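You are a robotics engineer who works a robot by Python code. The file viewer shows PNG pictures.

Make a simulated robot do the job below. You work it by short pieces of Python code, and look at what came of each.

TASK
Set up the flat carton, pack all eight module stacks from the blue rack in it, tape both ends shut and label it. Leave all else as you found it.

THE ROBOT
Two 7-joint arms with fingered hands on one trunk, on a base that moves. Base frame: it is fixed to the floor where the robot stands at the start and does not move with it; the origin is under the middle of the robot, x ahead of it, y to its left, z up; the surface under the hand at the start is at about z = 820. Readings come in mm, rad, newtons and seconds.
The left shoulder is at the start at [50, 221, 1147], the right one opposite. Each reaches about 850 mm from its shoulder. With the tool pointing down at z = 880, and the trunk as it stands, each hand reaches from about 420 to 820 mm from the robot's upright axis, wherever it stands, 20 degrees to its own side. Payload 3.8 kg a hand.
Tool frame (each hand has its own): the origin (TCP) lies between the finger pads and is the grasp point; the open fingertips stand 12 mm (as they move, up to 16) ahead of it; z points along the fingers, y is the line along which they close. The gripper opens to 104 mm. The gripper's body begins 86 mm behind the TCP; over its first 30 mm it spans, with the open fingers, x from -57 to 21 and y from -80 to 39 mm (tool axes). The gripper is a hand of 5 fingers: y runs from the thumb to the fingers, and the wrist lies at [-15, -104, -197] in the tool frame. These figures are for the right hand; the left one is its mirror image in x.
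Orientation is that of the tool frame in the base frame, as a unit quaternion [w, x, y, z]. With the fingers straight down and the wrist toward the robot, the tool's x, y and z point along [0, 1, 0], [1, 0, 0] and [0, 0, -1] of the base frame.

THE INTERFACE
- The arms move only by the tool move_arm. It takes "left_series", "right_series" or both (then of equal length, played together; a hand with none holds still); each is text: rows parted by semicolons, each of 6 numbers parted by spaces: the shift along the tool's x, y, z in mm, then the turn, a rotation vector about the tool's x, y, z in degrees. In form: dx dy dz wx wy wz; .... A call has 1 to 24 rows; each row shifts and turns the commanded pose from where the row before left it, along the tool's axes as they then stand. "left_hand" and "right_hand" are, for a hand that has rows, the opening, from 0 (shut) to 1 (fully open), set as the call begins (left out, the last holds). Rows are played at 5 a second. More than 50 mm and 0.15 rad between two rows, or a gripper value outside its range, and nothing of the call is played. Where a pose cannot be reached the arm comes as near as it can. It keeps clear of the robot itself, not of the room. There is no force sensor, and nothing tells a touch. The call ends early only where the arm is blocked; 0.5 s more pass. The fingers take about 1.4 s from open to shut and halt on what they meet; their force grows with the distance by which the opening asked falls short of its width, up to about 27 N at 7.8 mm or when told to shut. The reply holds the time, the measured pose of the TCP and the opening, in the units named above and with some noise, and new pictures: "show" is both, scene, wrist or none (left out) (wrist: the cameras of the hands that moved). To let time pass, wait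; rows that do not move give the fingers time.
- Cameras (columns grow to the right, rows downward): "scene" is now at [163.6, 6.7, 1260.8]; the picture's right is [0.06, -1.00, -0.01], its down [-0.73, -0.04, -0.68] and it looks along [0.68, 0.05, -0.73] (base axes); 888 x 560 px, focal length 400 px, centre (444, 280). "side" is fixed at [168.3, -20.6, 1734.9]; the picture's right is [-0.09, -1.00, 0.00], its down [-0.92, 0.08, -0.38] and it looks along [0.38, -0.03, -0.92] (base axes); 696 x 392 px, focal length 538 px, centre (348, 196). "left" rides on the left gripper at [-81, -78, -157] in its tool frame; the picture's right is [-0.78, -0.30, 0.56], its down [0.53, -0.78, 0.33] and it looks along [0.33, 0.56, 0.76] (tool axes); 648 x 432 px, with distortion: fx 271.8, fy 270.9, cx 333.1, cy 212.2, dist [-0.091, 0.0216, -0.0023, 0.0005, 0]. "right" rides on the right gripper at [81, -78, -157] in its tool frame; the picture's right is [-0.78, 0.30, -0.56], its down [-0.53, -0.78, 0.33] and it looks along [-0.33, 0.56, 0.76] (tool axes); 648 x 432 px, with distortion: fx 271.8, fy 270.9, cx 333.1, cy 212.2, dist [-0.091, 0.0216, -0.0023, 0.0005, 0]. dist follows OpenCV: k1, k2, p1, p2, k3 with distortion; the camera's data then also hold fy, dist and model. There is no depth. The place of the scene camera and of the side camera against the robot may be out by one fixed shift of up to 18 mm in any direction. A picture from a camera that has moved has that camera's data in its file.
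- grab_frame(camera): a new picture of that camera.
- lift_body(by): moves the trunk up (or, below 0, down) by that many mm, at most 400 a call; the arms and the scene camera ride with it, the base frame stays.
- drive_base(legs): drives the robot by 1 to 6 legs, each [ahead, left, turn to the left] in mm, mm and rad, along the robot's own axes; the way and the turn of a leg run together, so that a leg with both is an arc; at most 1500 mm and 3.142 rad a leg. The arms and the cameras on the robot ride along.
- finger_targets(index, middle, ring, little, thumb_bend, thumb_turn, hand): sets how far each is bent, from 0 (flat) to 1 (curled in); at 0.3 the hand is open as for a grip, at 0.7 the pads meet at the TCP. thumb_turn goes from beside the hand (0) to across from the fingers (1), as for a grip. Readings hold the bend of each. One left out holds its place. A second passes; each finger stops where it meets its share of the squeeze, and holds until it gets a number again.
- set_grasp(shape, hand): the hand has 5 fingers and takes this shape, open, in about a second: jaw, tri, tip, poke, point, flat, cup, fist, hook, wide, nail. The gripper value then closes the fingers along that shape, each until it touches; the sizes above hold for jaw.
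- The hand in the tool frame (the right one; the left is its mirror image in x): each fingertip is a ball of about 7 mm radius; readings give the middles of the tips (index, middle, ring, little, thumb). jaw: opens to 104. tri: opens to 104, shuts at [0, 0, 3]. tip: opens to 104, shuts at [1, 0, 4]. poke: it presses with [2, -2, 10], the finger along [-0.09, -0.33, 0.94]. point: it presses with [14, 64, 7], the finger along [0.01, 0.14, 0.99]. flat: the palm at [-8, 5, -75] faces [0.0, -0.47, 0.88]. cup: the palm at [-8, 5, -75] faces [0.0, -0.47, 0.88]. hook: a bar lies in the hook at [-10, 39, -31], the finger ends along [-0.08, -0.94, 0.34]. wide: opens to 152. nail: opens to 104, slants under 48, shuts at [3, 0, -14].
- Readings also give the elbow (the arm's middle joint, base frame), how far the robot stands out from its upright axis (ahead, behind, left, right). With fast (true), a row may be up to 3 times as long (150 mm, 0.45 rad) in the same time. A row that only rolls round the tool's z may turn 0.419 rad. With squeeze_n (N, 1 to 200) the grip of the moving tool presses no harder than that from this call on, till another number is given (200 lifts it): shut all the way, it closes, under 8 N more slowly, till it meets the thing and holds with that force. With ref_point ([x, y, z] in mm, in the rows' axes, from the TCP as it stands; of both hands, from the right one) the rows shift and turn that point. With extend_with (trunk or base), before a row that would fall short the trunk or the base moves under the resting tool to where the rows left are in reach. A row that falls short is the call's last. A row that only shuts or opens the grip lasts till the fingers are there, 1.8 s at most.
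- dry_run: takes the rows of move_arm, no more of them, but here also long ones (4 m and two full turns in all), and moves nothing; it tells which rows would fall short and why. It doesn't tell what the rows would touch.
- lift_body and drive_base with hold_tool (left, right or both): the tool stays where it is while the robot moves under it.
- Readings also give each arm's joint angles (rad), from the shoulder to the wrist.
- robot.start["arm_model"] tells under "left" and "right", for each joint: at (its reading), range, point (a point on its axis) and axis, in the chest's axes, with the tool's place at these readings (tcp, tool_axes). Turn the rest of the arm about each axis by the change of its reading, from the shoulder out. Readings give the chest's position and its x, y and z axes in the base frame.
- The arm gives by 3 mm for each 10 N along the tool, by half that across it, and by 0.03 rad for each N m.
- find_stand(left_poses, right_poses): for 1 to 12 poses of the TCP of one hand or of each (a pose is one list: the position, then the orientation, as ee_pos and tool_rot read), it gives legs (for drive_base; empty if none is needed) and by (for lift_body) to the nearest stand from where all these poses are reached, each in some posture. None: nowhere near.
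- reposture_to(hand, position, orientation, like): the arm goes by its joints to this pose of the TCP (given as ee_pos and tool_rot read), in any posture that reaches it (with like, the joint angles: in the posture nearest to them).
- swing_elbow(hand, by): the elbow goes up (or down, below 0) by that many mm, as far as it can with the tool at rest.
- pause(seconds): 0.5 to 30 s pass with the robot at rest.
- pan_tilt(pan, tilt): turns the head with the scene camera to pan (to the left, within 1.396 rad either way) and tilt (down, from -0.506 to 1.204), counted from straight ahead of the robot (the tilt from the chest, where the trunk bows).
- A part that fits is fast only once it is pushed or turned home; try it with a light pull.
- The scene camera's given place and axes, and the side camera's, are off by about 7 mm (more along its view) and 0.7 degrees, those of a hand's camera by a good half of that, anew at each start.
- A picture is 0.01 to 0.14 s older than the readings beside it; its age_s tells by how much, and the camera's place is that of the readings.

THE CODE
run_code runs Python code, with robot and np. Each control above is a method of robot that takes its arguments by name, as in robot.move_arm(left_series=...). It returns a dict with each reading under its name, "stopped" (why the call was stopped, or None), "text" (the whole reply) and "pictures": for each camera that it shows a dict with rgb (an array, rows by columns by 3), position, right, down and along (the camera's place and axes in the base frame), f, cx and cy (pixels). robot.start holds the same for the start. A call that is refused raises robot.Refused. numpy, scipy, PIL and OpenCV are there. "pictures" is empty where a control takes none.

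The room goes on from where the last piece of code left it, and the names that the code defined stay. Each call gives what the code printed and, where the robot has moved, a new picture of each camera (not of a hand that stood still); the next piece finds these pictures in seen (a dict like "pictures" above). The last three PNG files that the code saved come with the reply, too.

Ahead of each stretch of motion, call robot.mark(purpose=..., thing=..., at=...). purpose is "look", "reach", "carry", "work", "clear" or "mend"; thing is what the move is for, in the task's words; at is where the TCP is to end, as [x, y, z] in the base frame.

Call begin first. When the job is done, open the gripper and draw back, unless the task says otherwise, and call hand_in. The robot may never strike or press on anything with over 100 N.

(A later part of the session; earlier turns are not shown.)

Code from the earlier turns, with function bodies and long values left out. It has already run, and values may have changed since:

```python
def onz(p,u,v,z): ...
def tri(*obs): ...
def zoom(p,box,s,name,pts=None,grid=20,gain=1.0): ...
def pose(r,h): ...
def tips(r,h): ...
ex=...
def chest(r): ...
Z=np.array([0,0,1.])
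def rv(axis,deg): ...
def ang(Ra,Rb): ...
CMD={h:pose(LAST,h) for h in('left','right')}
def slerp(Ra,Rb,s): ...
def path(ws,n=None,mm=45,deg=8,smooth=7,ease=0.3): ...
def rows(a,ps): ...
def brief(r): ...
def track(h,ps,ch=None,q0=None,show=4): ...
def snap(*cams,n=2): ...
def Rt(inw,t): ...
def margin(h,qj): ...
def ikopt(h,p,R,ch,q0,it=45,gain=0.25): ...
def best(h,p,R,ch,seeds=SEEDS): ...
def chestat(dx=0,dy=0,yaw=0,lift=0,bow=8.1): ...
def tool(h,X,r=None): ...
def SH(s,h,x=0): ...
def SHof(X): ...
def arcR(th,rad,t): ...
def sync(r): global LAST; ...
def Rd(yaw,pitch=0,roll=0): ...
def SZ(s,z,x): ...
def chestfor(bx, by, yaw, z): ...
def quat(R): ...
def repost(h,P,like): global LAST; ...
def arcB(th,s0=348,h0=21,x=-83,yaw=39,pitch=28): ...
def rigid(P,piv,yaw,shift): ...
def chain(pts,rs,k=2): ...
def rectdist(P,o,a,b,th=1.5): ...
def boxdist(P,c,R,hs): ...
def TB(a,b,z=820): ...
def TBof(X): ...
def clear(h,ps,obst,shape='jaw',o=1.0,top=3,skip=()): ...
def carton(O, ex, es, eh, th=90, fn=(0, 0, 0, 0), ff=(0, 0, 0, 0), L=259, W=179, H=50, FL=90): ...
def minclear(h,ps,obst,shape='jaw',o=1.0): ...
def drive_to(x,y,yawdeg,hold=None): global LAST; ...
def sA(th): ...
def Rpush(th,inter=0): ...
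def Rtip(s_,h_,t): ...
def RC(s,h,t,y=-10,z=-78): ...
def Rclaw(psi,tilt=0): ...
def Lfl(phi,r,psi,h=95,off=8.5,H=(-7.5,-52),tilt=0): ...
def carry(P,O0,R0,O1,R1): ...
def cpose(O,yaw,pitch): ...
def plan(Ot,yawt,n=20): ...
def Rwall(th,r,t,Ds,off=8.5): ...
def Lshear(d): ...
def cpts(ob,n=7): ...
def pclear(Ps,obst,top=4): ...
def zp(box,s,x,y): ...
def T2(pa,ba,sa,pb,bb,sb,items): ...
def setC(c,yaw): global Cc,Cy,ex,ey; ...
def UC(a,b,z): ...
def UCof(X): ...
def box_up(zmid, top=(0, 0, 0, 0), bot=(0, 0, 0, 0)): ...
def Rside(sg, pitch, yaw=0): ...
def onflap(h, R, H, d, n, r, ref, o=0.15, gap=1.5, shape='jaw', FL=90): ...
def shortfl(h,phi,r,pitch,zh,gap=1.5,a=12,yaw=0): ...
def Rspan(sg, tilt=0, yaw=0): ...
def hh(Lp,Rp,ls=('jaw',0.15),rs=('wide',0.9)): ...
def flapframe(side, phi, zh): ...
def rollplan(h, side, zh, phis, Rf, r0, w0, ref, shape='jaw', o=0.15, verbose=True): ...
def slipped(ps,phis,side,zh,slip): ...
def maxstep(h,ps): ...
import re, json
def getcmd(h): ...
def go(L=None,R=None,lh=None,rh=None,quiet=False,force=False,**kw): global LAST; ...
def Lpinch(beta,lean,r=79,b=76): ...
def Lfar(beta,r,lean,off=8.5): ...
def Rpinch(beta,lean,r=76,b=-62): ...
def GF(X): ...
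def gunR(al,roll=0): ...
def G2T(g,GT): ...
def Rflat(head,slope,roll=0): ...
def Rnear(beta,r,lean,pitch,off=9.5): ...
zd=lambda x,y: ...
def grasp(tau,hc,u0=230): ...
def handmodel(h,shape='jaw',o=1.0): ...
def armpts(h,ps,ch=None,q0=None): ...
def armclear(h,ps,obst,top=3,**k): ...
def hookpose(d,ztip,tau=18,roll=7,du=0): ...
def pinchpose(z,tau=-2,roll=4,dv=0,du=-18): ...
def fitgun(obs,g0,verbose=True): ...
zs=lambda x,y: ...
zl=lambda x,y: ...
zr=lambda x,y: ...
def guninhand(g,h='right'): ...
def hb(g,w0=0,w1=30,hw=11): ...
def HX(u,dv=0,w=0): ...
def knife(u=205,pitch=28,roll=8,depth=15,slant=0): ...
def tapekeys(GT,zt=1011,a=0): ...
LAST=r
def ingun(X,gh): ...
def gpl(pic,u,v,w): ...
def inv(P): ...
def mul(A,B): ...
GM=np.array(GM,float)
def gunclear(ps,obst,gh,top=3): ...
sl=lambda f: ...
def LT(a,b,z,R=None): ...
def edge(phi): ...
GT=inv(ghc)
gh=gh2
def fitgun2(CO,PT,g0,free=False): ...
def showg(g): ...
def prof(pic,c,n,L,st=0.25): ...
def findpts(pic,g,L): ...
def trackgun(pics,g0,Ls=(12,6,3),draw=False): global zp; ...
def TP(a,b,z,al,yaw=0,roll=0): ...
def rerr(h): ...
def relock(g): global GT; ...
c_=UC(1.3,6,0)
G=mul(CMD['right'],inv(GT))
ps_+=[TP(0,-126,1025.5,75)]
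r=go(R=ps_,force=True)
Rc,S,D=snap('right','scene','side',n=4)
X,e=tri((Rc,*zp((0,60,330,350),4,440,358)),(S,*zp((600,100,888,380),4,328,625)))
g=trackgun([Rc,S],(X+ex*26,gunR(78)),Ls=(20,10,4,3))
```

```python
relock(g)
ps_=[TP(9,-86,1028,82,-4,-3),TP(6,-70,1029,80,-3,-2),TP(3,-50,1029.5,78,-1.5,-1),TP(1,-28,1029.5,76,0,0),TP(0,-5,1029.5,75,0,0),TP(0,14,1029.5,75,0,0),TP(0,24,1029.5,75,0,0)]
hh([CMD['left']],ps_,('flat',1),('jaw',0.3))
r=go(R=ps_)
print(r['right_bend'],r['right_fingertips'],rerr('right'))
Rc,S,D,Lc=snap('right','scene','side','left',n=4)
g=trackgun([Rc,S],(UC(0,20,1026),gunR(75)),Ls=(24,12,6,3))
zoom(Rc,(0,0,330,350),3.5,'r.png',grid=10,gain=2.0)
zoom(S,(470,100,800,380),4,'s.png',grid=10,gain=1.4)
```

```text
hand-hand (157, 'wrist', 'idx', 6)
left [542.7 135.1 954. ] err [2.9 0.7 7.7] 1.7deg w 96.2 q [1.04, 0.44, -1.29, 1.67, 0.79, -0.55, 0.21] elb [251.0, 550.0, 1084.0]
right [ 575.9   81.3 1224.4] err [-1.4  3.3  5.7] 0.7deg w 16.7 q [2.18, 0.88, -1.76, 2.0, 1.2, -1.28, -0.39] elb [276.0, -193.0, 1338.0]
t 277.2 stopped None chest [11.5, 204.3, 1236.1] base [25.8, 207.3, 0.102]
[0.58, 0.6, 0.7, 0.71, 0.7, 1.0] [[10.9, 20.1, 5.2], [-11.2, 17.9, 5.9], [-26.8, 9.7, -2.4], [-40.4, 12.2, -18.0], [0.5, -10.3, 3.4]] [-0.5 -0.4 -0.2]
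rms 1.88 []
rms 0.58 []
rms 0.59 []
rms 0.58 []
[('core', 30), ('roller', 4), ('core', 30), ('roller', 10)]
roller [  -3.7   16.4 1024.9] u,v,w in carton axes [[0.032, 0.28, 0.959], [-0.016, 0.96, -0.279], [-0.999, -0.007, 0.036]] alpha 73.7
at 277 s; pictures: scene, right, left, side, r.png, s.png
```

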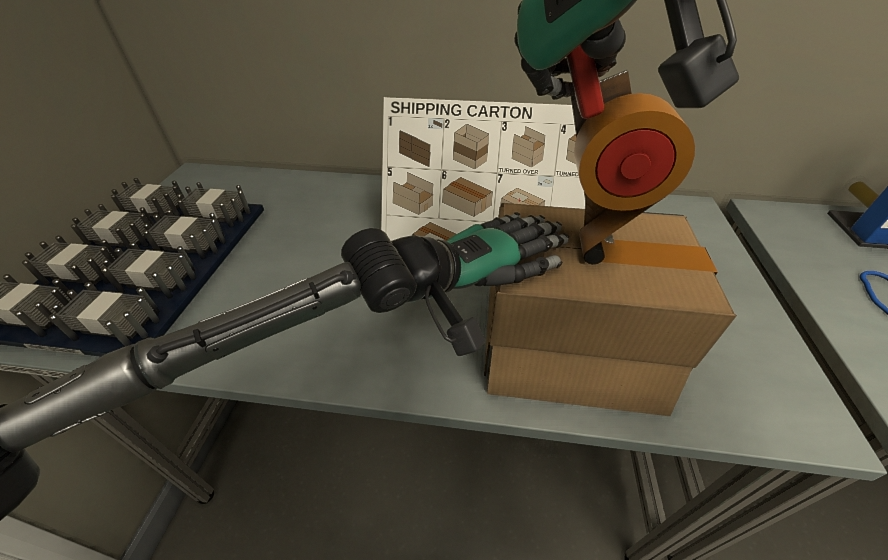

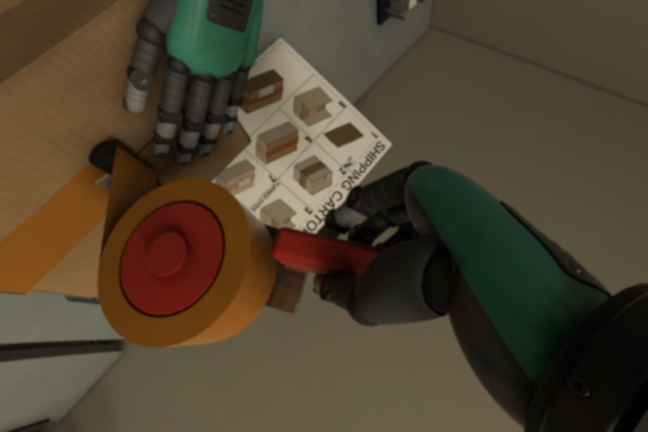

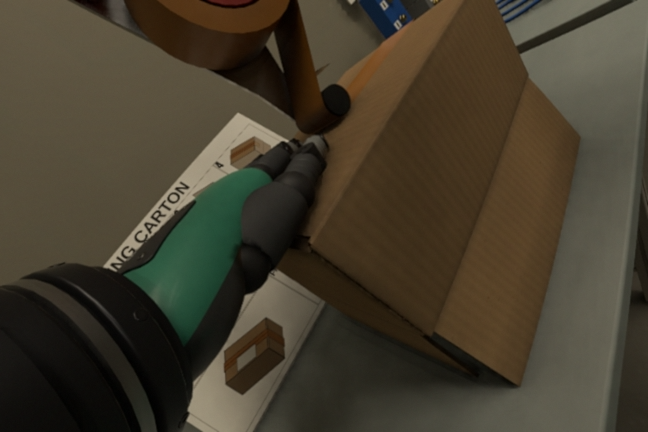

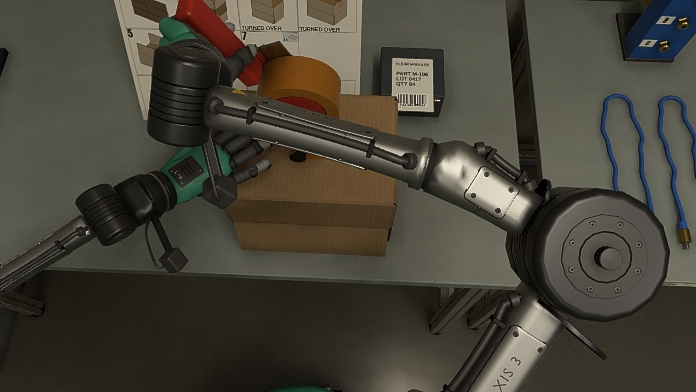

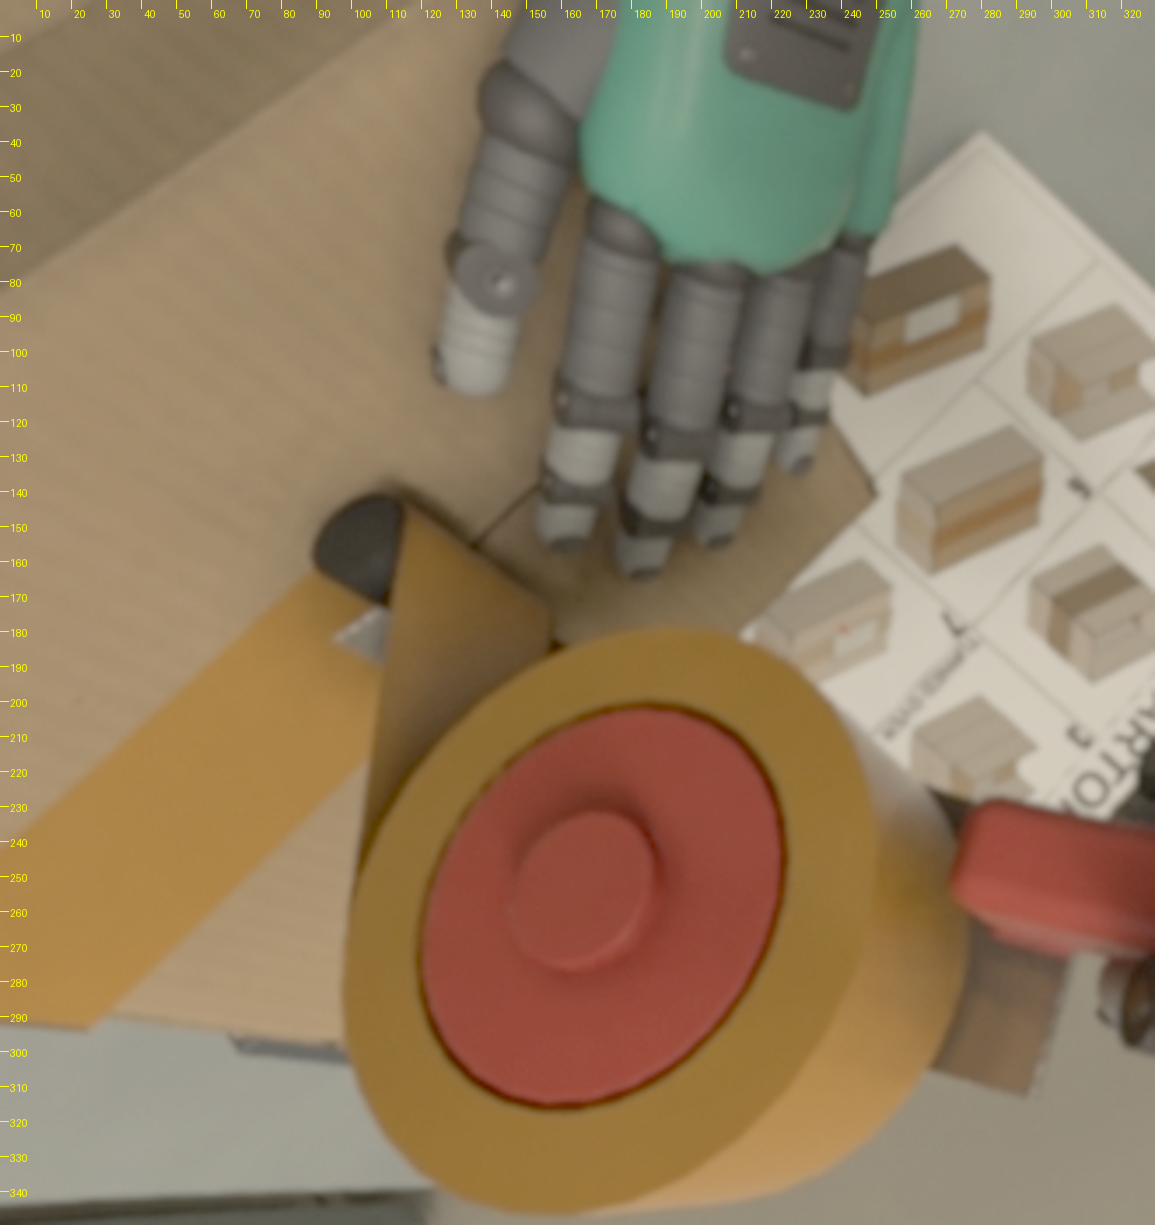

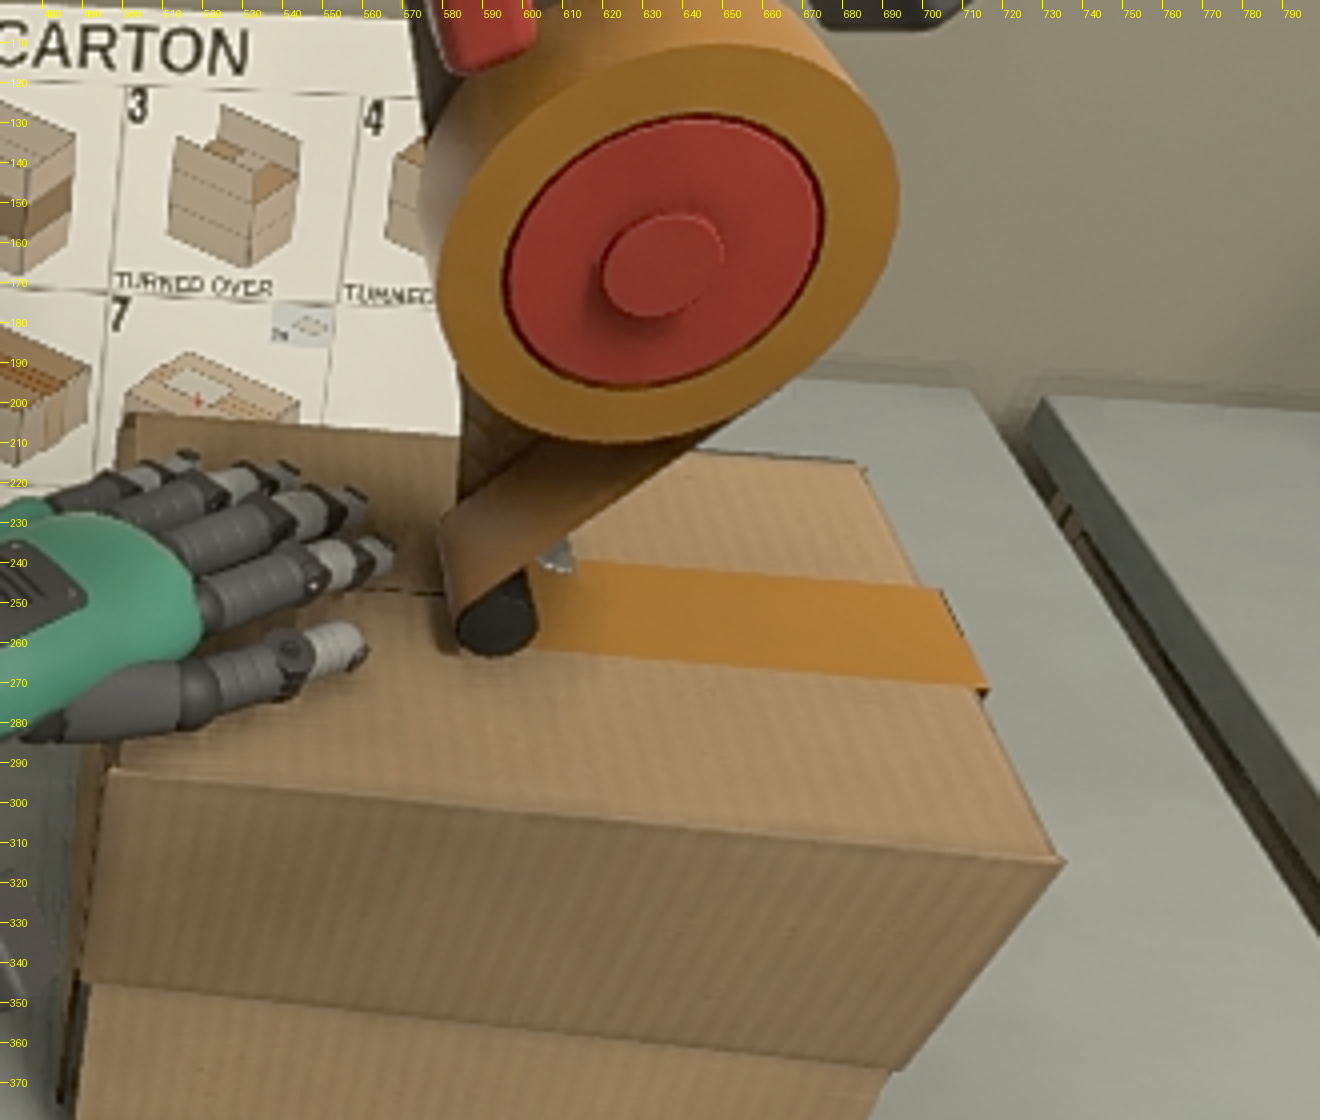

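```python
relock(g)
def endpath(alw):
    ps=[TP(0,b_,1025,al) for b_,al in((40,74),(65,74),(90,74),(112,73),(126,72))]
    n=int(np.ceil((72-alw)/7.5))
    for i in range(1,n+1):
        f=i/n; nrm=np.radians(90-90*f); c2=np.array([130.5,1010])+15*np.array([np.cos(nrm),np.sin(nrm)])
        ps.append(TP(0,c2[0],c2[1],72+(alw-72)*f))
    return ps+[TP(0,145,z_,alw) for z_ in(995,978,960)]
def armarm(Lp,Rp,ch,ql=None,qr=None,ls=('flat',1)):
    AL=armpts('left',Lp,ch=ch,q0=ql)[-1]; AR=armpts('right',Rp,ch=ch,q0=qr)
    SL,NL=handmodel('left',*ls); SR,NR=handmodel('right','jaw',0.3); a=Lp[-1]
    A=np.vstack([AL,np.c_[a[0]+SL[:,:3]@a[1].T,SL[:,3]]]); NA=['arm%d'%i for i in range(len(AL))]+list(NL); best=(1e9,)
    for i,(b,Ar) in enumerate(zip(Rp,AR)):
        G=mul(b,gh); B=np.vstack([Ar,np.c_[b[0]+SR[:,:3]@b[1].T,SR[:,3]],np.c_[G[0]+GM[:,:3]@G[1].T,GM[:,3]]]); NB=['arm%d'%i for i in range(len(Ar))]+list(NR)+['gun']*len(GM)
        d=np.linalg.norm(A[:,None,:3]-B[None,:,:3],axis=2)-A[:,3][:,None]-B[:,3][None]; j=np.unravel_index(d.argmin(),d.shape)
        if d[j]<best[0]: best=(round(float(d[j])),NA[j[0]],NB[j[1]],i)
    return best
gh=guninhand(g); ch0=chest(LAST)
for dy in(0,60,120):
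    ch=(ch0[0]+np.array([0,dy,0]),ch0[1])
    for alw in(10,20,30):
        Rp_=[CMD['right']]+endpath(alw); q,w,m=track('right',Rp_,ch=ch,show=0); A=armpts('right',Rp_,ch=ch)[-1]
        out=[]
        for hd in(-45,-25,-5):
            Lp_=path([CMD['left'],LT(-52,30,1019,Rflat(hd,8,2))]); ql,wl,ml=track('left',Lp_,ch=ch,show=0); out.append((hd,round(wl,1),round(ml,2),armarm(Lp_,Rp_[3:],ch)))
        print(dy,alw,np.round(q,2).tolist(),round(w,2),round(m,2),'wr',A[-1,:3].round(),'elb',A[3,:3].round()); print('     ',out)
```

```text
0 10 [1.53, -0.36, -2.14, 0.66, 1.13, -1.72, -0.91] 108.06 0.04 wr [ 489.  400. 1076.] elb [ 321.  142. 1192.]
      [(-45, np.float64(0.0), np.float64(0.52), (-71, 'wrist', 'arm5', 13)), (-25, np.float64(0.0), np.float64(0.46), (-80, 'wrist', 'arm3', 14)), (-5, np.float64(0.0), np.float64(0.4), (-90, 'wrist', 'arm3', 14))]
0 20 [1.64, -0.36, -2.03, 0.51, 0.95, -1.73, -0.73] 49.23 0.04 wr [ 537.  388. 1164.] elb [ 323.  144. 1223.]
      [(-45, np.float64(0.0), np.float64(0.52), (-72, 'wrist', 'arm5', 11)), (-25, np.float64(0.0), np.float64(0.46), (-76, 'wrist', 'arm3', 11)), (-5, np.float64(0.0), np.float64(0.4), (-82, 'wrist', 'arm3', 11))]
0 30 [1.5, -0.36, -1.57, 0.77, 0.52, -1.68, -0.85] 0.42 0.04 wr [ 455.  446. 1179.] elb [ 320.  146. 1201.]
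      [(-45, np.float64(0.0), np.float64(0.52), (-21, 'wrist', 'arm5', 11)), (-25, np.float64(0.0), np.float64(0.46), (-29, 'wrist', 'arm3', 11)), (-5, np.float64(0.0), np.float64(0.4), (-21, 'wrist', 'arm3', 11))]
60 10 [1.23, -0.36, -1.46, 0.67, 0.07, -1.73, -1.11] 5.13 0.04 wr [ 459.  488. 1077.] elb [ 302.  204. 1134.]
      [(-45, np.float64(0.0), np.float64(0.64), (-91, 'wrist', 'arm4', 14)), (-25, np.float64(0.0), np.float64(0.48), (-109, 'wrist', 'arm3', 14)), (-5, np.float64(0.0), np.float64(0.21), (-40, 'wrist', 'arm2', 14))]
60 20 [1.65, -0.33, -2.03, 0.85, 0.94, -1.62, -0.76] 0.01 0.07 wr [ 461.  482. 1129.] elb [ 328.  197. 1226.]
      [(-45, np.float64(0.0), np.float64(0.64), (-21, 'wrist', 'arm4', 12)), (-25, np.float64(0.0), np.float64(0.48), (-14, 'wrist', 'arm3', 12)), (-5, np.float64(0.0), np.float64(0.21), (11, 'wrist', 'arm1', 12))]
60 30 [1.79, -0.16, -1.97, 1.13, 1.0, -1.59, -0.6] 0.0 0.24 wr [ 456.  448. 1179.] elb [ 347.  151. 1269.]
      [(-45, np.float64(0.0), np.float64(0.64), (10, 'lit', 'gun', 0)), (-25, np.float64(0.0), np.float64(0.48), (27, 'ring', 'gun', 0)), (-5, np.float64(0.0), np.float64(0.21), (32, 'wrist', 'arm1', 11))]
120 10 [1.59, -0.24, -2.1, 0.94, 0.86, -1.67, -0.8] 0.01 0.16 wr [ 464.  506. 1074.] elb [ 339.  232. 1207.]
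      [(-45, np.float64(0.0), np.float64(0.48), (-42, 'wrist', 'arm4', 14)), (-25, np.float64(0.0), np.float64(0.29), (-21, 'wrist', 'arm3', 14)), (-5, np.float64(0.1), np.float64(0.04), (17, 'wrist', 'arm1', 14))]
120 20 [1.73, -0.1, -2.05, 1.19, 0.93, -1.64, -0.66] 0.01 0.3 wr [ 461.  482. 1129.] elb [ 354.  195. 1250.]
      [(-45, np.float64(0.0), np.float64(0.48), (1, 'wrist', 'arm4', 12)), (-25, np.float64(0.0), np.float64(0.29), (19, 'wrist', 'arm3', 12)), (-5, np.float64(0.1), np.float64(0.04), (29, 'wrist', 'arm1', 12))]
120 30 [1.84, 0.05, -1.98, 1.39, 0.96, -1.6, -0.54] 0.01 0.38 wr [ 456.  448. 1179.] elb [ 361.  151. 1282.]
      [(-45, np.float64(0.0), np.float64(0.48), (10, 'lit', 'gun', 0)), (-25, np.float64(0.0), np.float64(0.29), (27, 'ring', 'gun', 0)), (-5, np.float64(0.1), np.float64(0.04), (34, 'ring', 'gun', 0))]
at 277 s; pictures: none, as the robot has not moved
```

```python
bx0=np.array([25.8,207.3,0])
def chmove(dx,dy,dyaw,lift=0,ch=None,b0=None):
    ch=ch or chest(LAST); b0=np.r_[LAST['robot x, y, heading'][:2],0] if b0 is None else b0; Rz=rv(Z,dyaw)
    return (b0+np.array([dx,dy,lift])+Rz@(ch[0]-b0),Rz@ch[1])
Rp_=[CMD['right']]+endpath(17); res=[]
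for dy in(90,130):
  for dyaw in(0,10):
    for lift in(0,50):
        ch=chmove(0,dy,dyaw,lift); q,w,m=track('right',Rp_,ch=ch,show=0)
        for hd,b_ in((-25,-20),(-25,40),(-40,-20),(-10,40)):
            Lp_=path([CMD['left'],LT(-52,b_,1019,Rflat(hd,4,3))]); ql,wl,ml=track('left',Lp_,ch=ch,show=0)
            print(dy,dyaw,lift,hd,b_,'R',round(w,1),round(m,2),'L',round(wl,1),round(ml,2),armarm(Lp_,Rp_[8::2]+Rp_[-1:],ch,qr=track('right',Rp_[:9],ch=ch,show=0)[0]))
```

```text
90 0 0 -25 -20 R 0.0 0.14 L 0.0 0.24 (24, 'wrist', 'arm3', 5)
90 0 0 -25 40 R 0.0 0.14 L 0.0 0.43 (9, 'wrist', 'arm3', 5)
90 0 0 -40 -20 R 0.0 0.14 L 0.0 0.4 (2, 'wrist', 'arm3', 5)
90 0 0 -10 40 R 0.0 0.14 L 0.0 0.23 (27, 'wrist', 'arm1', 5)
90 0 50 -25 -20 R 0.0 0.11 L 0.0 0.24 (35, 'wrist', 'arm3', 5)
90 0 50 -25 40 R 0.0 0.11 L 0.0 0.42 (19, 'wrist', 'arm3', 5)
90 0 50 -40 -20 R 0.0 0.11 L 0.0 0.4 (14, 'wrist', 'arm3', 5)
90 0 50 -10 40 R 0.0 0.11 L 0.0 0.23 (43, 'wrist', 'arm3', 5)
90 10 0 -25 -20 R 0.0 0.25 L 0.0 0.11 (33, 'wrist', 'arm1', 5)
90 10 0 -25 40 R 0.0 0.25 L 0.0 0.3 (43, 'wrist', 'arm1', 5)
90 10 0 -40 -20 R 0.0 0.25 L 0.0 0.26 (28, 'wrist', 'arm3', 5)
90 10 0 -10 40 R 0.0 0.25 L 0.0 0.12 (34, 'wrist', 'arm1', 5)
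90 10 50 -25 -20 R 0.0 0.23 L 0.0 0.12 (62, 'wrist', 'arm1', 5)
90 10 50 -25 40 R 0.0 0.23 L 0.0 0.3 (44, 'lit', 'gun', 0)
90 10 50 -40 -20 R 0.0 0.23 L 0.0 0.26 (39, 'wrist', 'arm3', 5)
90 10 50 -10 40 R 0.0 0.23 L 0.0 0.12 (58, 'lit', 'gun', 0)
130 0 0 -25 -20 R 0.0 0.29 L 0.1 0.11 (39, 'wrist', 'arm1', 5)
130 0 0 -25 40 R 0.0 0.29 L 0.0 0.3 (28, 'wrist', 'arm3', 5)
130 0 0 -40 -20 R 0.0 0.29 L 0.0 0.27 (18, 'wrist', 'arm3', 5)
130 0 0 -10 40 R 0.0 0.29 L 0.0 0.1 (35, 'wrist', 'arm1', 5)
130 0 50 -25 -20 R 0.0 0.26 L 0.1 0.1 (53, 'wrist', 'arm3', 5)
130 0 50 -25 40 R 0.0 0.26 L 0.1 0.3 (38, 'wrist', 'arm3', 5)
130 0 50 -40 -20 R 0.0 0.26 L 0.1 0.27 (30, 'wrist', 'arm3', 5)
130 0 50 -10 40 R 0.0 0.26 L 0.1 0.1 (58, 'lit', 'gun', 0)
130 10 0 -25 -20 R 0.0 0.23 L 12.7 0.04 (39, 'wrist', 'arm1', 5)
130 10 0 -25 40 R 0.0 0.23 L 0.0 0.17 (42, 'wrist', 'arm1', 5)
130 10 0 -40 -20 R 0.0 0.23 L 0.1 0.12 (39, 'wrist', 'arm3', 5)
130 10 0 -10 40 R 0.0 0.23 L 11.2 0.04 (39, 'wrist', 'arm0', 5)
130 10 50 -25 -20 R 0.1 0.22 L 10.4 0.04 (68, 'wrist', 'arm1', 5)
130 10 50 -25 40 R 0.1 0.22 L 0.1 0.17 (44, 'lit', 'gun', 0)
130 10 50 -40 -20 R 0.1 0.22 L 0.0 0.12 (52, 'wrist', 'arm3', 5)
130 10 50 -10 40 R 0.1 0.22 L 5.5 0.04 (58, 'lit', 'gun', 0)
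at 277 s; pictures: none, as the robot has not moved
```

```python
C_before=dict(CMD)
robot.mark(purpose='work',thing='tape on the carton bottom',at=CMD['right'][0].round().tolist())
r=drive_to(25.8,297,15.8,hold='both')
print(LAST['text'])
for h in('left','right'): print(h,CMD[h][0]-C_before[h][0],ang(CMD[h][1],C_before[h][1]), getcmd(h)[0]-C_before[h][0])
```

```text
left [539.5 136.8 955.1] err [-0.3  2.4  8.8] 1.4deg w 0.0 q [1.09, -0.04, -1.38, 1.32, 0.79, -0.54, 0.16] elb [243.0, 548.0, 1088.0]
right [ 575.7   85.8 1224.1] err [-1.6  7.8  5.4] 0.6deg w 16.8 q [2.23, 1.42, -1.72, 2.2, 1.21, -1.37, -0.64] elb [248.0, -164.0, 1272.0]
t 280.3 stopped None chest [11.8, 294.6, 1234.6] base [24.7, 298.4, 0.278]
time_s: 280.3
left_ee_pos: [539.5, 136.8, 955.1]
left_tool_rot: [0.199, 0.928, 0.299, 0.102]
left_width: 0.0
left_shape: flat
left_bend: [0.0, 0.0, 0.0, 0.0, 0.7, 0.0]
left_fingertips: [[-12.3, 95.8, -24.9], [10.6, 106.3, -19.1], [33.2, 98.3, -24.6], [55.0, 75.4, -37.1], [-36.1, 58.6, -46.8]]
left_joint angles: [1.094, -0.04, -1.384, 1.319, 0.792, -0.538, 0.155]
left_elbow: [243.0, 548.1, 1088.3]
right_ee_pos: [575.7, 85.8, 1224.1]
right_tool_rot: [0.415, 0.074, 0.865, -0.271]
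right_width: 16.8
right_shape: fingers
right_bend: [0.58, 0.6, 0.7, 0.71, 0.7, 1.0]
right_fingertips: [[10.9, 20.1, 5.2], [-10.8, 16.9, 6.1], [-26.8, 9.7, -2.4], [-40.4, 12.2, -18.0], [0.5, -10.3, 3.4]]
right_joint angles: [2.227, 1.419, -1.716, 2.197, 1.206, -1.372, -0.639]
right_elbow: [247.6, -164.1, 1272.3]
trunk travel left (down, up): [-306.0, 151.0]
robot x, y, heading: [24.7, 298.4, 0.278]
stands out: [525.0, 352.0, 339.0, 572.0]
chest position: [11.8, 294.6, 1234.6]
chest axes: [[0.9588, 0.2776, -0.06], [-0.2781, 0.9605, -0.0007], [0.0574, 0.0173, 0.9982]]
head pan, tilt: [-0.098, 0.721]
left [0. 0. 0.] 0.0 [1.9 1.1 7.1]
right [0. 0. 0.] 0.0 [-1.6  4.7  4. ]
at 280 s; pictures: scene, left, side
```

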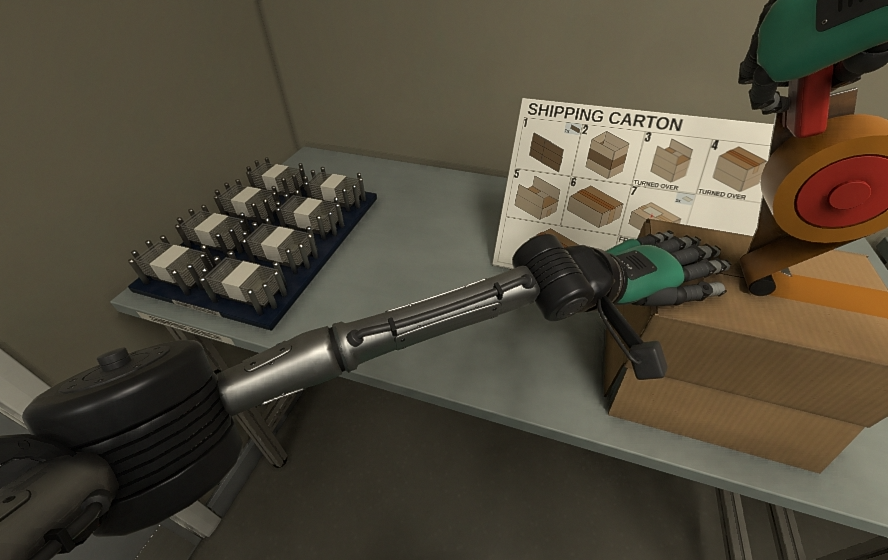

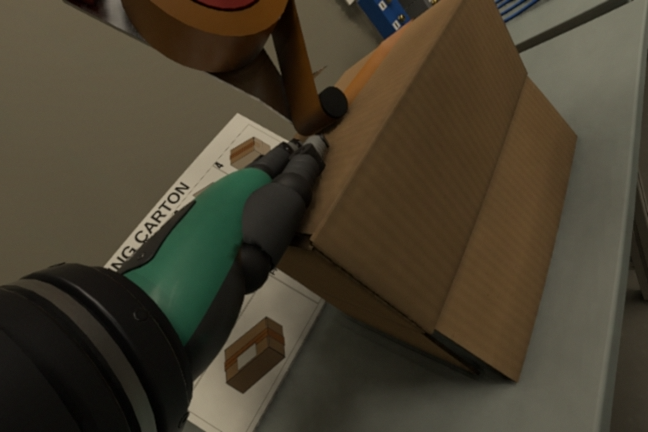

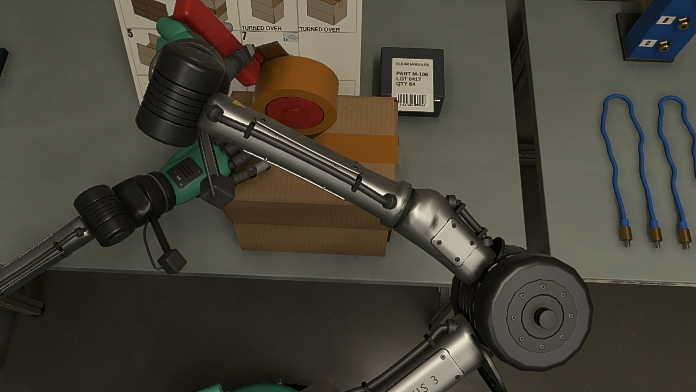

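```python
def drytips(h,row):
    t=robot.dry_run(**{h+'_series':row})['text']; m=re.search(h+r' fingertips at the last pose[^:]*: (\[\[.*?\]\])',t); return np.array(json.loads(m.group(1)))
def getcmd2(h):
    T0=drytips(h,'0 0 0 0 0 0'); ax=[(drytips(h,row)-T0).mean(0) for row in('600 0 0 0 0 0','0 600 0 0 0 0','0 0 600 0 0 0')]
    U,_,V=np.linalg.svd(np.array(ax).T); R=U@V; F=np.array(LAST[h+'_fingertips']); return ((T0-F@R.T).mean(0),R),np.linalg.norm(ax,axis=1)
for h in('left','right'):
    P_,n_=getcmd2(h); print(h,n_,'vs CMD',P_[0]-CMD[h][0],ang(P_[1],CMD[h][1]),'vs measured',P_[0]-pose(LAST,h)[0],ang(P_[1],pose(LAST,h)[1]))
r=robot.pan_tilt(pan=-0.52,tilt=0.70); LAST=r; brief(r)
```

```text
left [600.1 599.9 600. ] vs CMD [1.8 0.9 7.1] 1.4709589431370274 vs measured [ 2.  -1.5 -1.6] 0.11833143864340295
right [600.  600.1 600. ] vs CMD [-1.6  4.7  4. ] 0.538556103506727 vs measured [ 0.  -3.1 -1.4] 0.06098579819886195
left [541.1 136.1 955.4] err [1.3 1.7 9.1] 2.1deg w 96.0 q [1.09, -0.04, -1.38, 1.32, 0.79, -0.53, 0.15] elb [243.0, 548.0, 1088.0]
right [ 576.9   84.9 1224.4] err [-0.4  6.9  5.7] 0.5deg w 16.8 q [2.23, 1.42, -1.71, 2.19, 1.21, -1.38, -0.64] elb [256.0, -164.0, 1273.0]
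t 281.6 stopped None chest [12.5, 292.7, 1234.5] base [24.7, 298.4, 0.278]
at 282 s; pictures: scene, left, side
```

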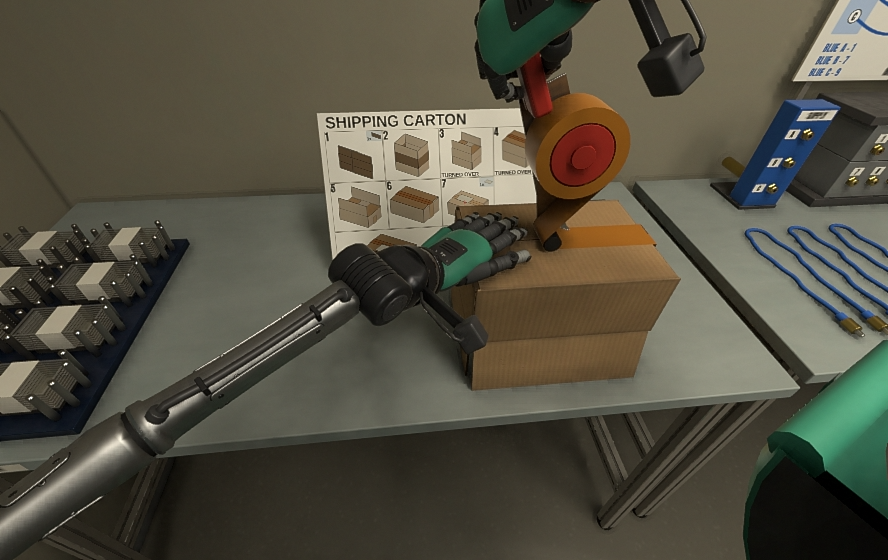

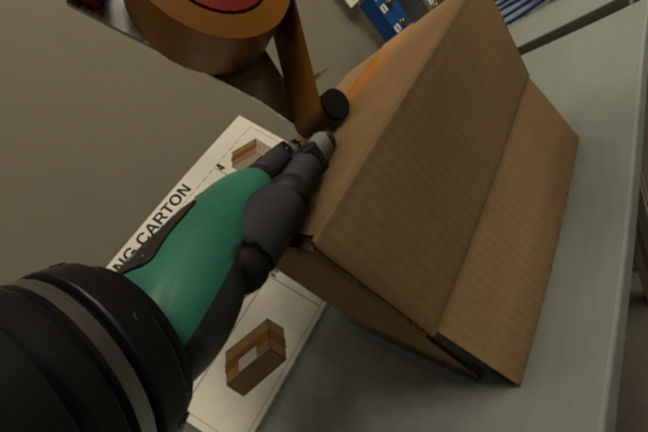

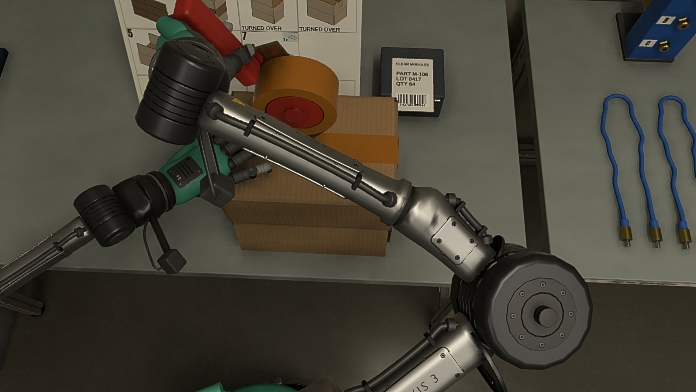

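```python
for h in('left','right'): CMD[h]=getcmd2(h)[0]
Rl2=Rflat(-25,8,2); pL,RL=CMD['left']
Lp_=path([CMD['left'],(pL+Z*10,RL),LT(-20,62,1031,slerp(RL,Rl2,.5)),LT(-54,45,1029,Rl2),LT(-54,45,1012,Rl2)],n=8,smooth=3)
Rp_=[TP(-1,20,1026.5,74)]*5+[TP(0,26,1027,68),TP(0,34,1027.5,61),TP(0,42,1027.5,55),TP(0,56,1027.5,55),TP(0,72,1027.5,55)]
Lp_+=[Lp_[-1]]*2
print(armarm(Lp_[:5],Rp_[:5],chest(LAST)),armarm(Lp_,Rp_,chest(LAST)))
robot.mark(purpose='work',thing='tape on the carton bottom',at=Rp_[-1][0].round().tolist())
r=go(L=Lp_,R=Rp_)
print(r['right_bend'],r['right_fingertips'],rerr('right'),rerr('left')); print([UCof(t).round(1) for t in tips(r,'left')])
Rc,S,D,Lc=snap('right','scene','side','left',n=4)
g=trackgun([Rc,S],(UC(0,70,1026),gunR(55)),Ls=(24,12,6,3))
zoom(Rc,(0,0,330,350),3.5,'r.png',grid=10,gain=2.0)
zoom(S,(400,100,730,380),4,'s.png',grid=10,gain=1.4)
```

```text
(22, 'mid', 'gun', 0) (19, 'ring', 'gun', 9)
left [428.9 115.4 959.7] err [0.7 2.7 3.8] 0.6deg w 0.0 q [1.05, -0.08, -1.54, 1.73, 0.17, -1.13, 1.01] elb [238.0, 534.0, 1074.0]
right [ 590.1  193.9 1197.3] err [0.2 1.  0.7] 0.5deg w 16.8 q [2.13, 0.9, -1.79, 2.04, 1.06, -1.58, -0.47] elb [346.0, -56.0, 1324.0]
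t 284.1 stopped None chest [12.1, 295.3, 1235.2] base [24.7, 298.4, 0.278]
[0.58, 0.61, 0.7, 0.71, 0.7, 1.0] [[10.9, 20.1, 5.2], [-10.8, 16.9, 6.1], [-26.8, 9.7, -2.4], [-40.0, 10.7, -18.5], [0.5, -10.3, 3.4]] [-0.5 -0.   0.2] [-0.2 -0.5  0.2]
[array([ -73. ,   32.2, 1017.8]), array([ -52.6,   48.2, 1018. ]), array([ -52.3,   72.4, 1018.5]), array([ -66.5,  103. , 1022.9]), array([-126.2,   24.8, 1022.4])]
rms 3.19 []
rms 0.38 []
rms 0.38 []
rms 0.37 []
[('core', 30), ('roller', 6), ('core', 30), ('roller', 10)]
roller [   0.7   68.  1025.5] u,v,w in carton axes [[0.003, 0.577, 0.816], [-0.002, 0.816, -0.577], [-1.0, 0.0, 0.004]] alpha 54.7
at 284 s; pictures: scene, right, left, side, r.png, s.png
```

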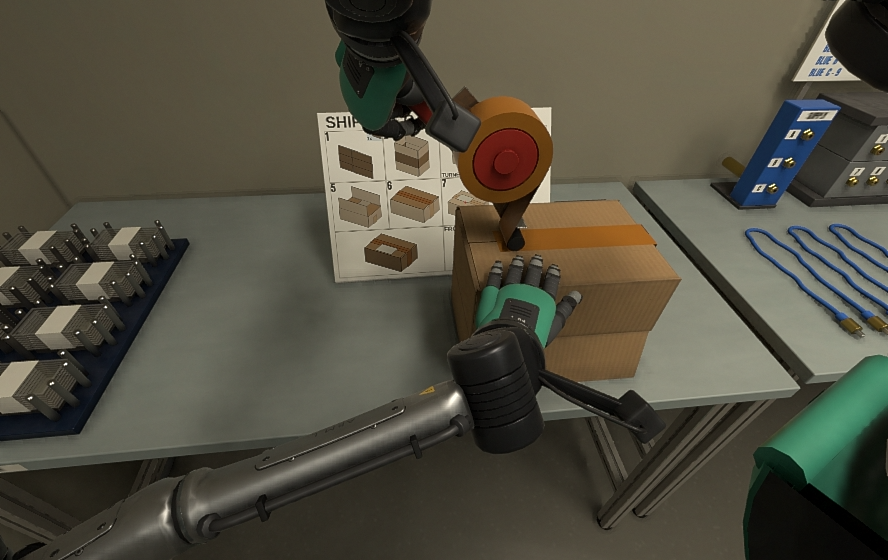

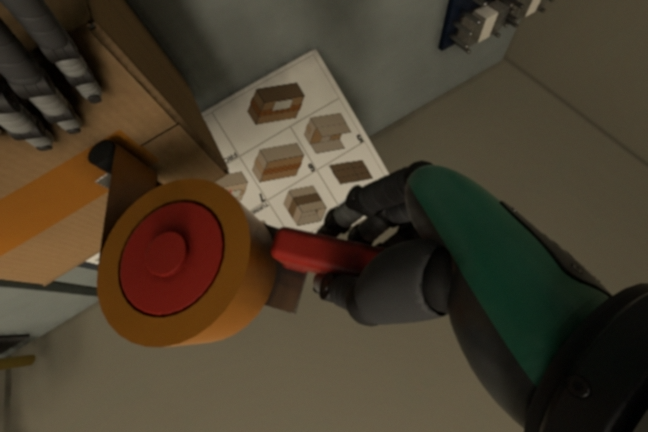

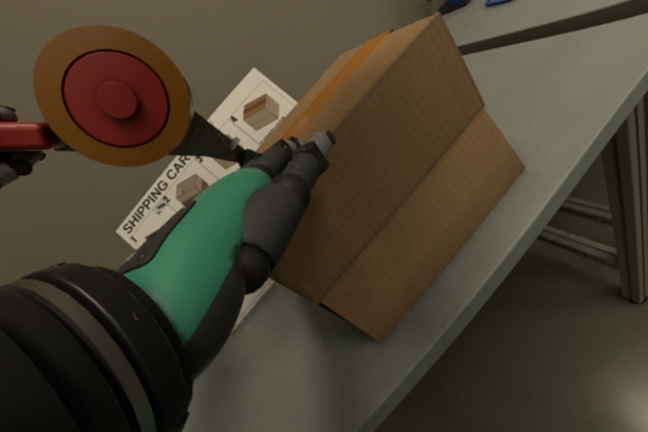

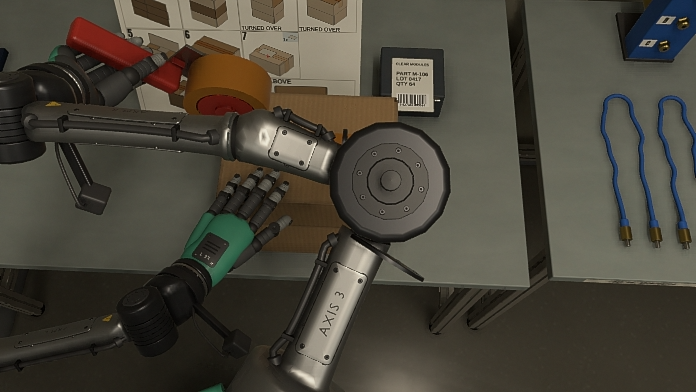

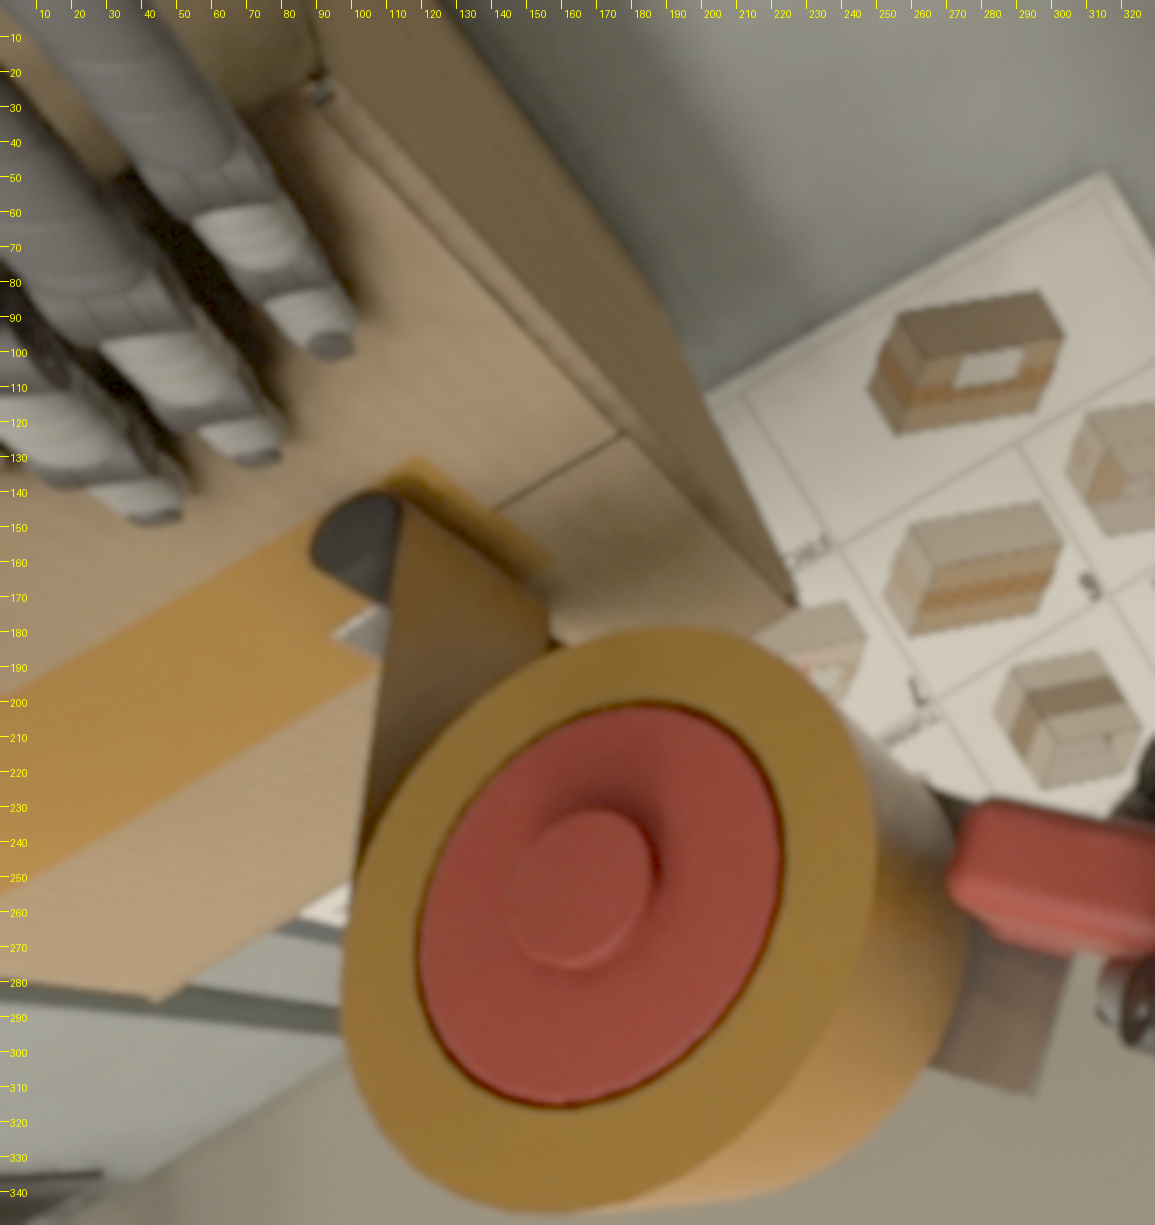

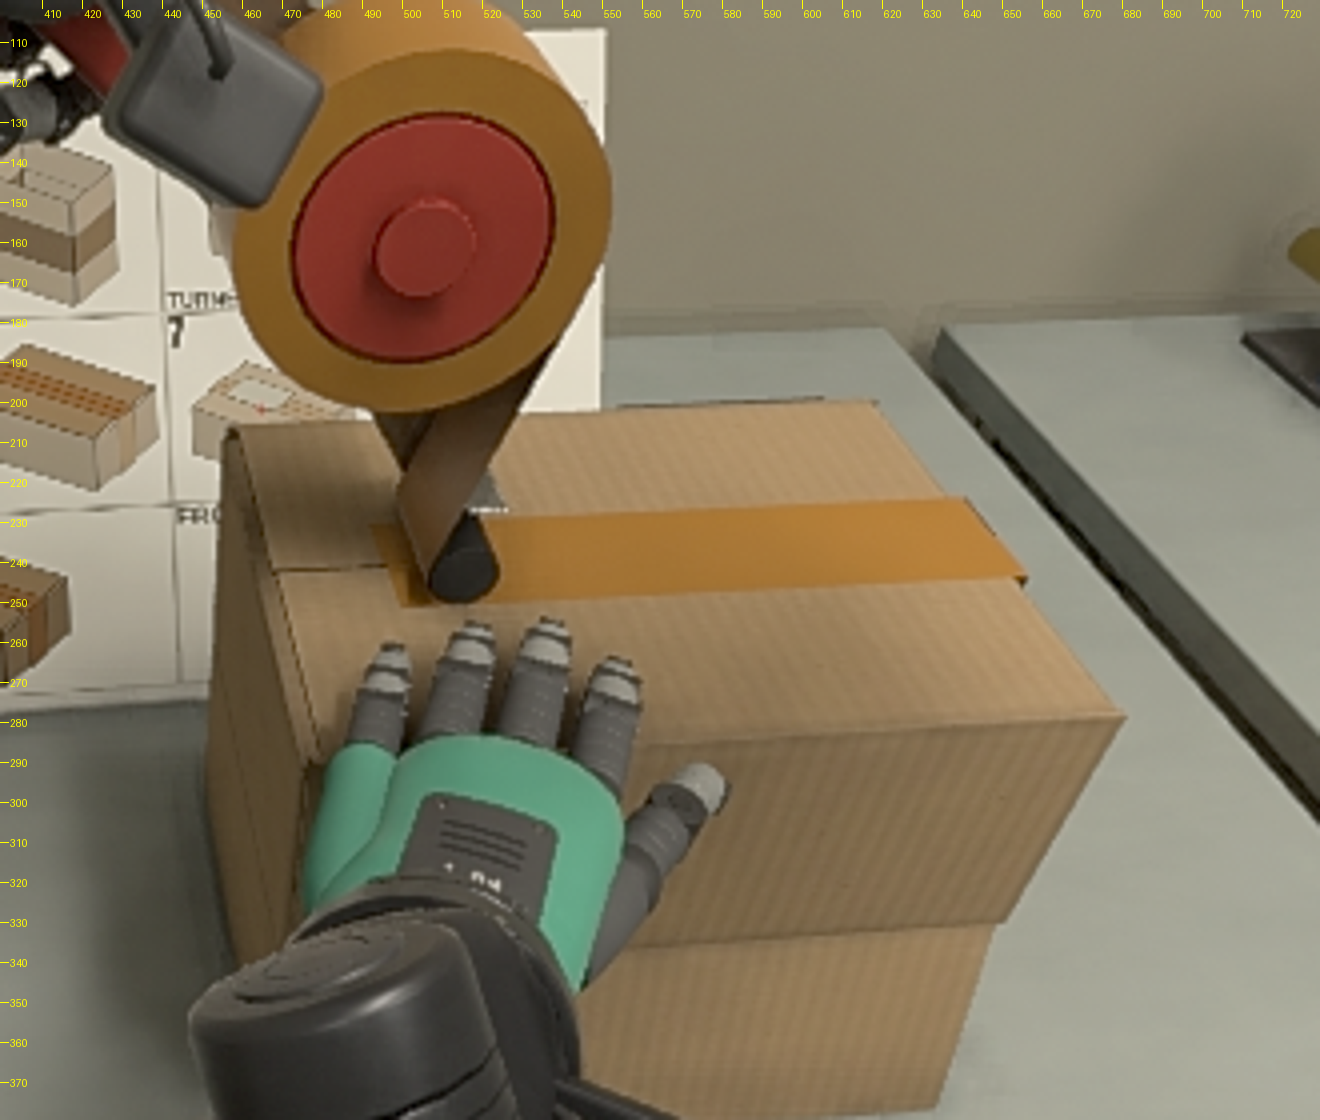

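```python
bR3=((0,0,330,350),3.5); bS3=((400,100,730,380),4)
for q in((338,88),(560,322),(790,590)): print(UCof(onz(Rc,*zp(*bR3,*q),1008.5)).round(1))
for q in((226,434),(262,590),(303,768)): print(UCof(onz(S,*zp(*bS3,*q),1008.5)).round(1))
print(tri((Rc,*zp(*bR3,626,432)),(S,*zp(*bS3,277,571)))[0].round(1),UCof(tri((Rc,*zp(*bR3,626,432)),(S,*zp(*bS3,277,571)))[0]))
print(UCof(tri((Rc,*zp(*bR3,415,455)),(S,*zp(*bS3,400,606)))[0]))
relock(g); Rp_=endpath(20)[2:]; print(maxstep('right',Rp_)); print(track('right',Rp_,show=3)[1:]); print(armarm([CMD['left']],Rp_,chest(LAST)))
```

```text
[ -90.6  131.1 1008.5]
[ -33.4  133.1 1008.5]
[  84.9  130.7 1008.5]
[  90.5  132.1 1008.5]
[  -7.2  131.9 1008.5]
[ -94.3  131.8 1008.5]
[ 573.2  143.7 1012. ] [  -1.7  126.9 1012. ]
[ -27.8   88.5 1015.6]
(np.float64(48.4), np.float64(19.3))
right 0 [ 583.1  152.8 1222.8] [2.15, 1.21, -1.68, 2.17, 1.12, -1.39, -0.43] e 0 0 elb [ 296. -126. 1295.] wr [ 417.  170. 1371.]
right 3 [ 593.3  227.7 1212. ] [2.09, 0.87, -1.7, 2.0, 1.07, -1.52, -0.37] e 0 0 elb [ 352.  -48. 1324.] wr [ 430.  269. 1359.]
right 6 [ 603.1  300.6 1162.8] [2.01, 0.43, -1.84, 1.7, 1.04, -1.68, -0.46] e 0 0 elb [ 389.   74. 1329.] wr [ 447.  396. 1292.]
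right 9 [ 609.4  347.  1088.1] [1.85, 0.07, -2.02, 1.32, 1.02, -1.75, -0.63] e 0 0 elb [ 387.  182. 1283.] wr [ 459.  486. 1179.]
right 12 [ 609.3  346.5 1038.1] [1.75, 0.04, -2.05, 1.28, 0.96, -1.72, -0.58] e 0 0 elb [ 389.  189. 1254.] wr [ 459.  485. 1129.]
(np.float64(0.0031967070175373735), np.float64(0.25243284691147116))
(24, 'ring', 'gun', 0)
at 284 s; pictures: none, as the robot has not moved
```

```python
Rp_=[TP(0,90,1027.3,54),TP(0,108,1027.3,52),TP(0,122,1027.3,50),TP(0,128,1028,44),TP(0,131,1031,37),TP(0,134,1035,29),TP(0,137,1039,21),TP(0,139,1039,14)]
print(armarm([CMD['left']],Rp_,chest(LAST)))
robot.mark(purpose='work',thing='tape on the carton bottom',at=Rp_[-1][0].round().tolist())
r=go(R=Rp_)
print(r['right_bend'],r['right_fingertips'],rerr('right'),rerr('left'))
Rc,S,D,Lc=snap('right','scene','side','left',n=4)
zoom(Rc,(0,0,330,350),3.5,'r.png',grid=10,gain=2.0)
zoom(S,(300,100,700,380),3.3,'s.png',grid=10,gain=1.4)
g=trackgun([Rc,S],(UC(0,146,1020),gunR(20)),Ls=(24,12,6,3))
```

```text
(24, 'ring', 'gun', 0)
left [429.  112.8 960.7] err [0.8 0.1 4.8] 0.9deg w 0.0 q [1.05, -0.08, -1.54, 1.73, 0.16, -1.13, 1.01] elb [238.0, 534.0, 1074.0]
right [ 607.9  349.4 1096.5] err [-1.6  1.7 -0.5] 0.2deg w 18.3 q [1.86, 0.01, -2.06, 1.28, 1.04, -1.79, -0.7] elb [383.0, 193.0, 1285.0]
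t 286.9 stopped None chest [12.2, 294.8, 1235.3] base [24.7, 298.4, 0.278]
[0.53, 0.6, 0.71, 0.73, 0.7, 1.0] [[12.0, 25.4, 5.2], [-11.3, 17.4, 6.6], [-26.9, 6.0, -3.2], [-37.9, 6.8, -20.3], [4.1, -5.8, 3.1]] [ 0.1 -0.1  0.2] [-0.2 -0.8  0.1]
rms 1.01 []
rms 0.99 []
rms 0.59 []
rms 0.59 []
[('core', 30), ('core', 30)]
roller [  24.3  145.4 1004.2] u,v,w in carton axes [[-0.119, 0.933, 0.34], [0.135, 0.354, -0.925], [-0.984, -0.064, -0.168]] alpha 20.0
at 287 s; pictures: scene, right, side, r.png, s.png
```

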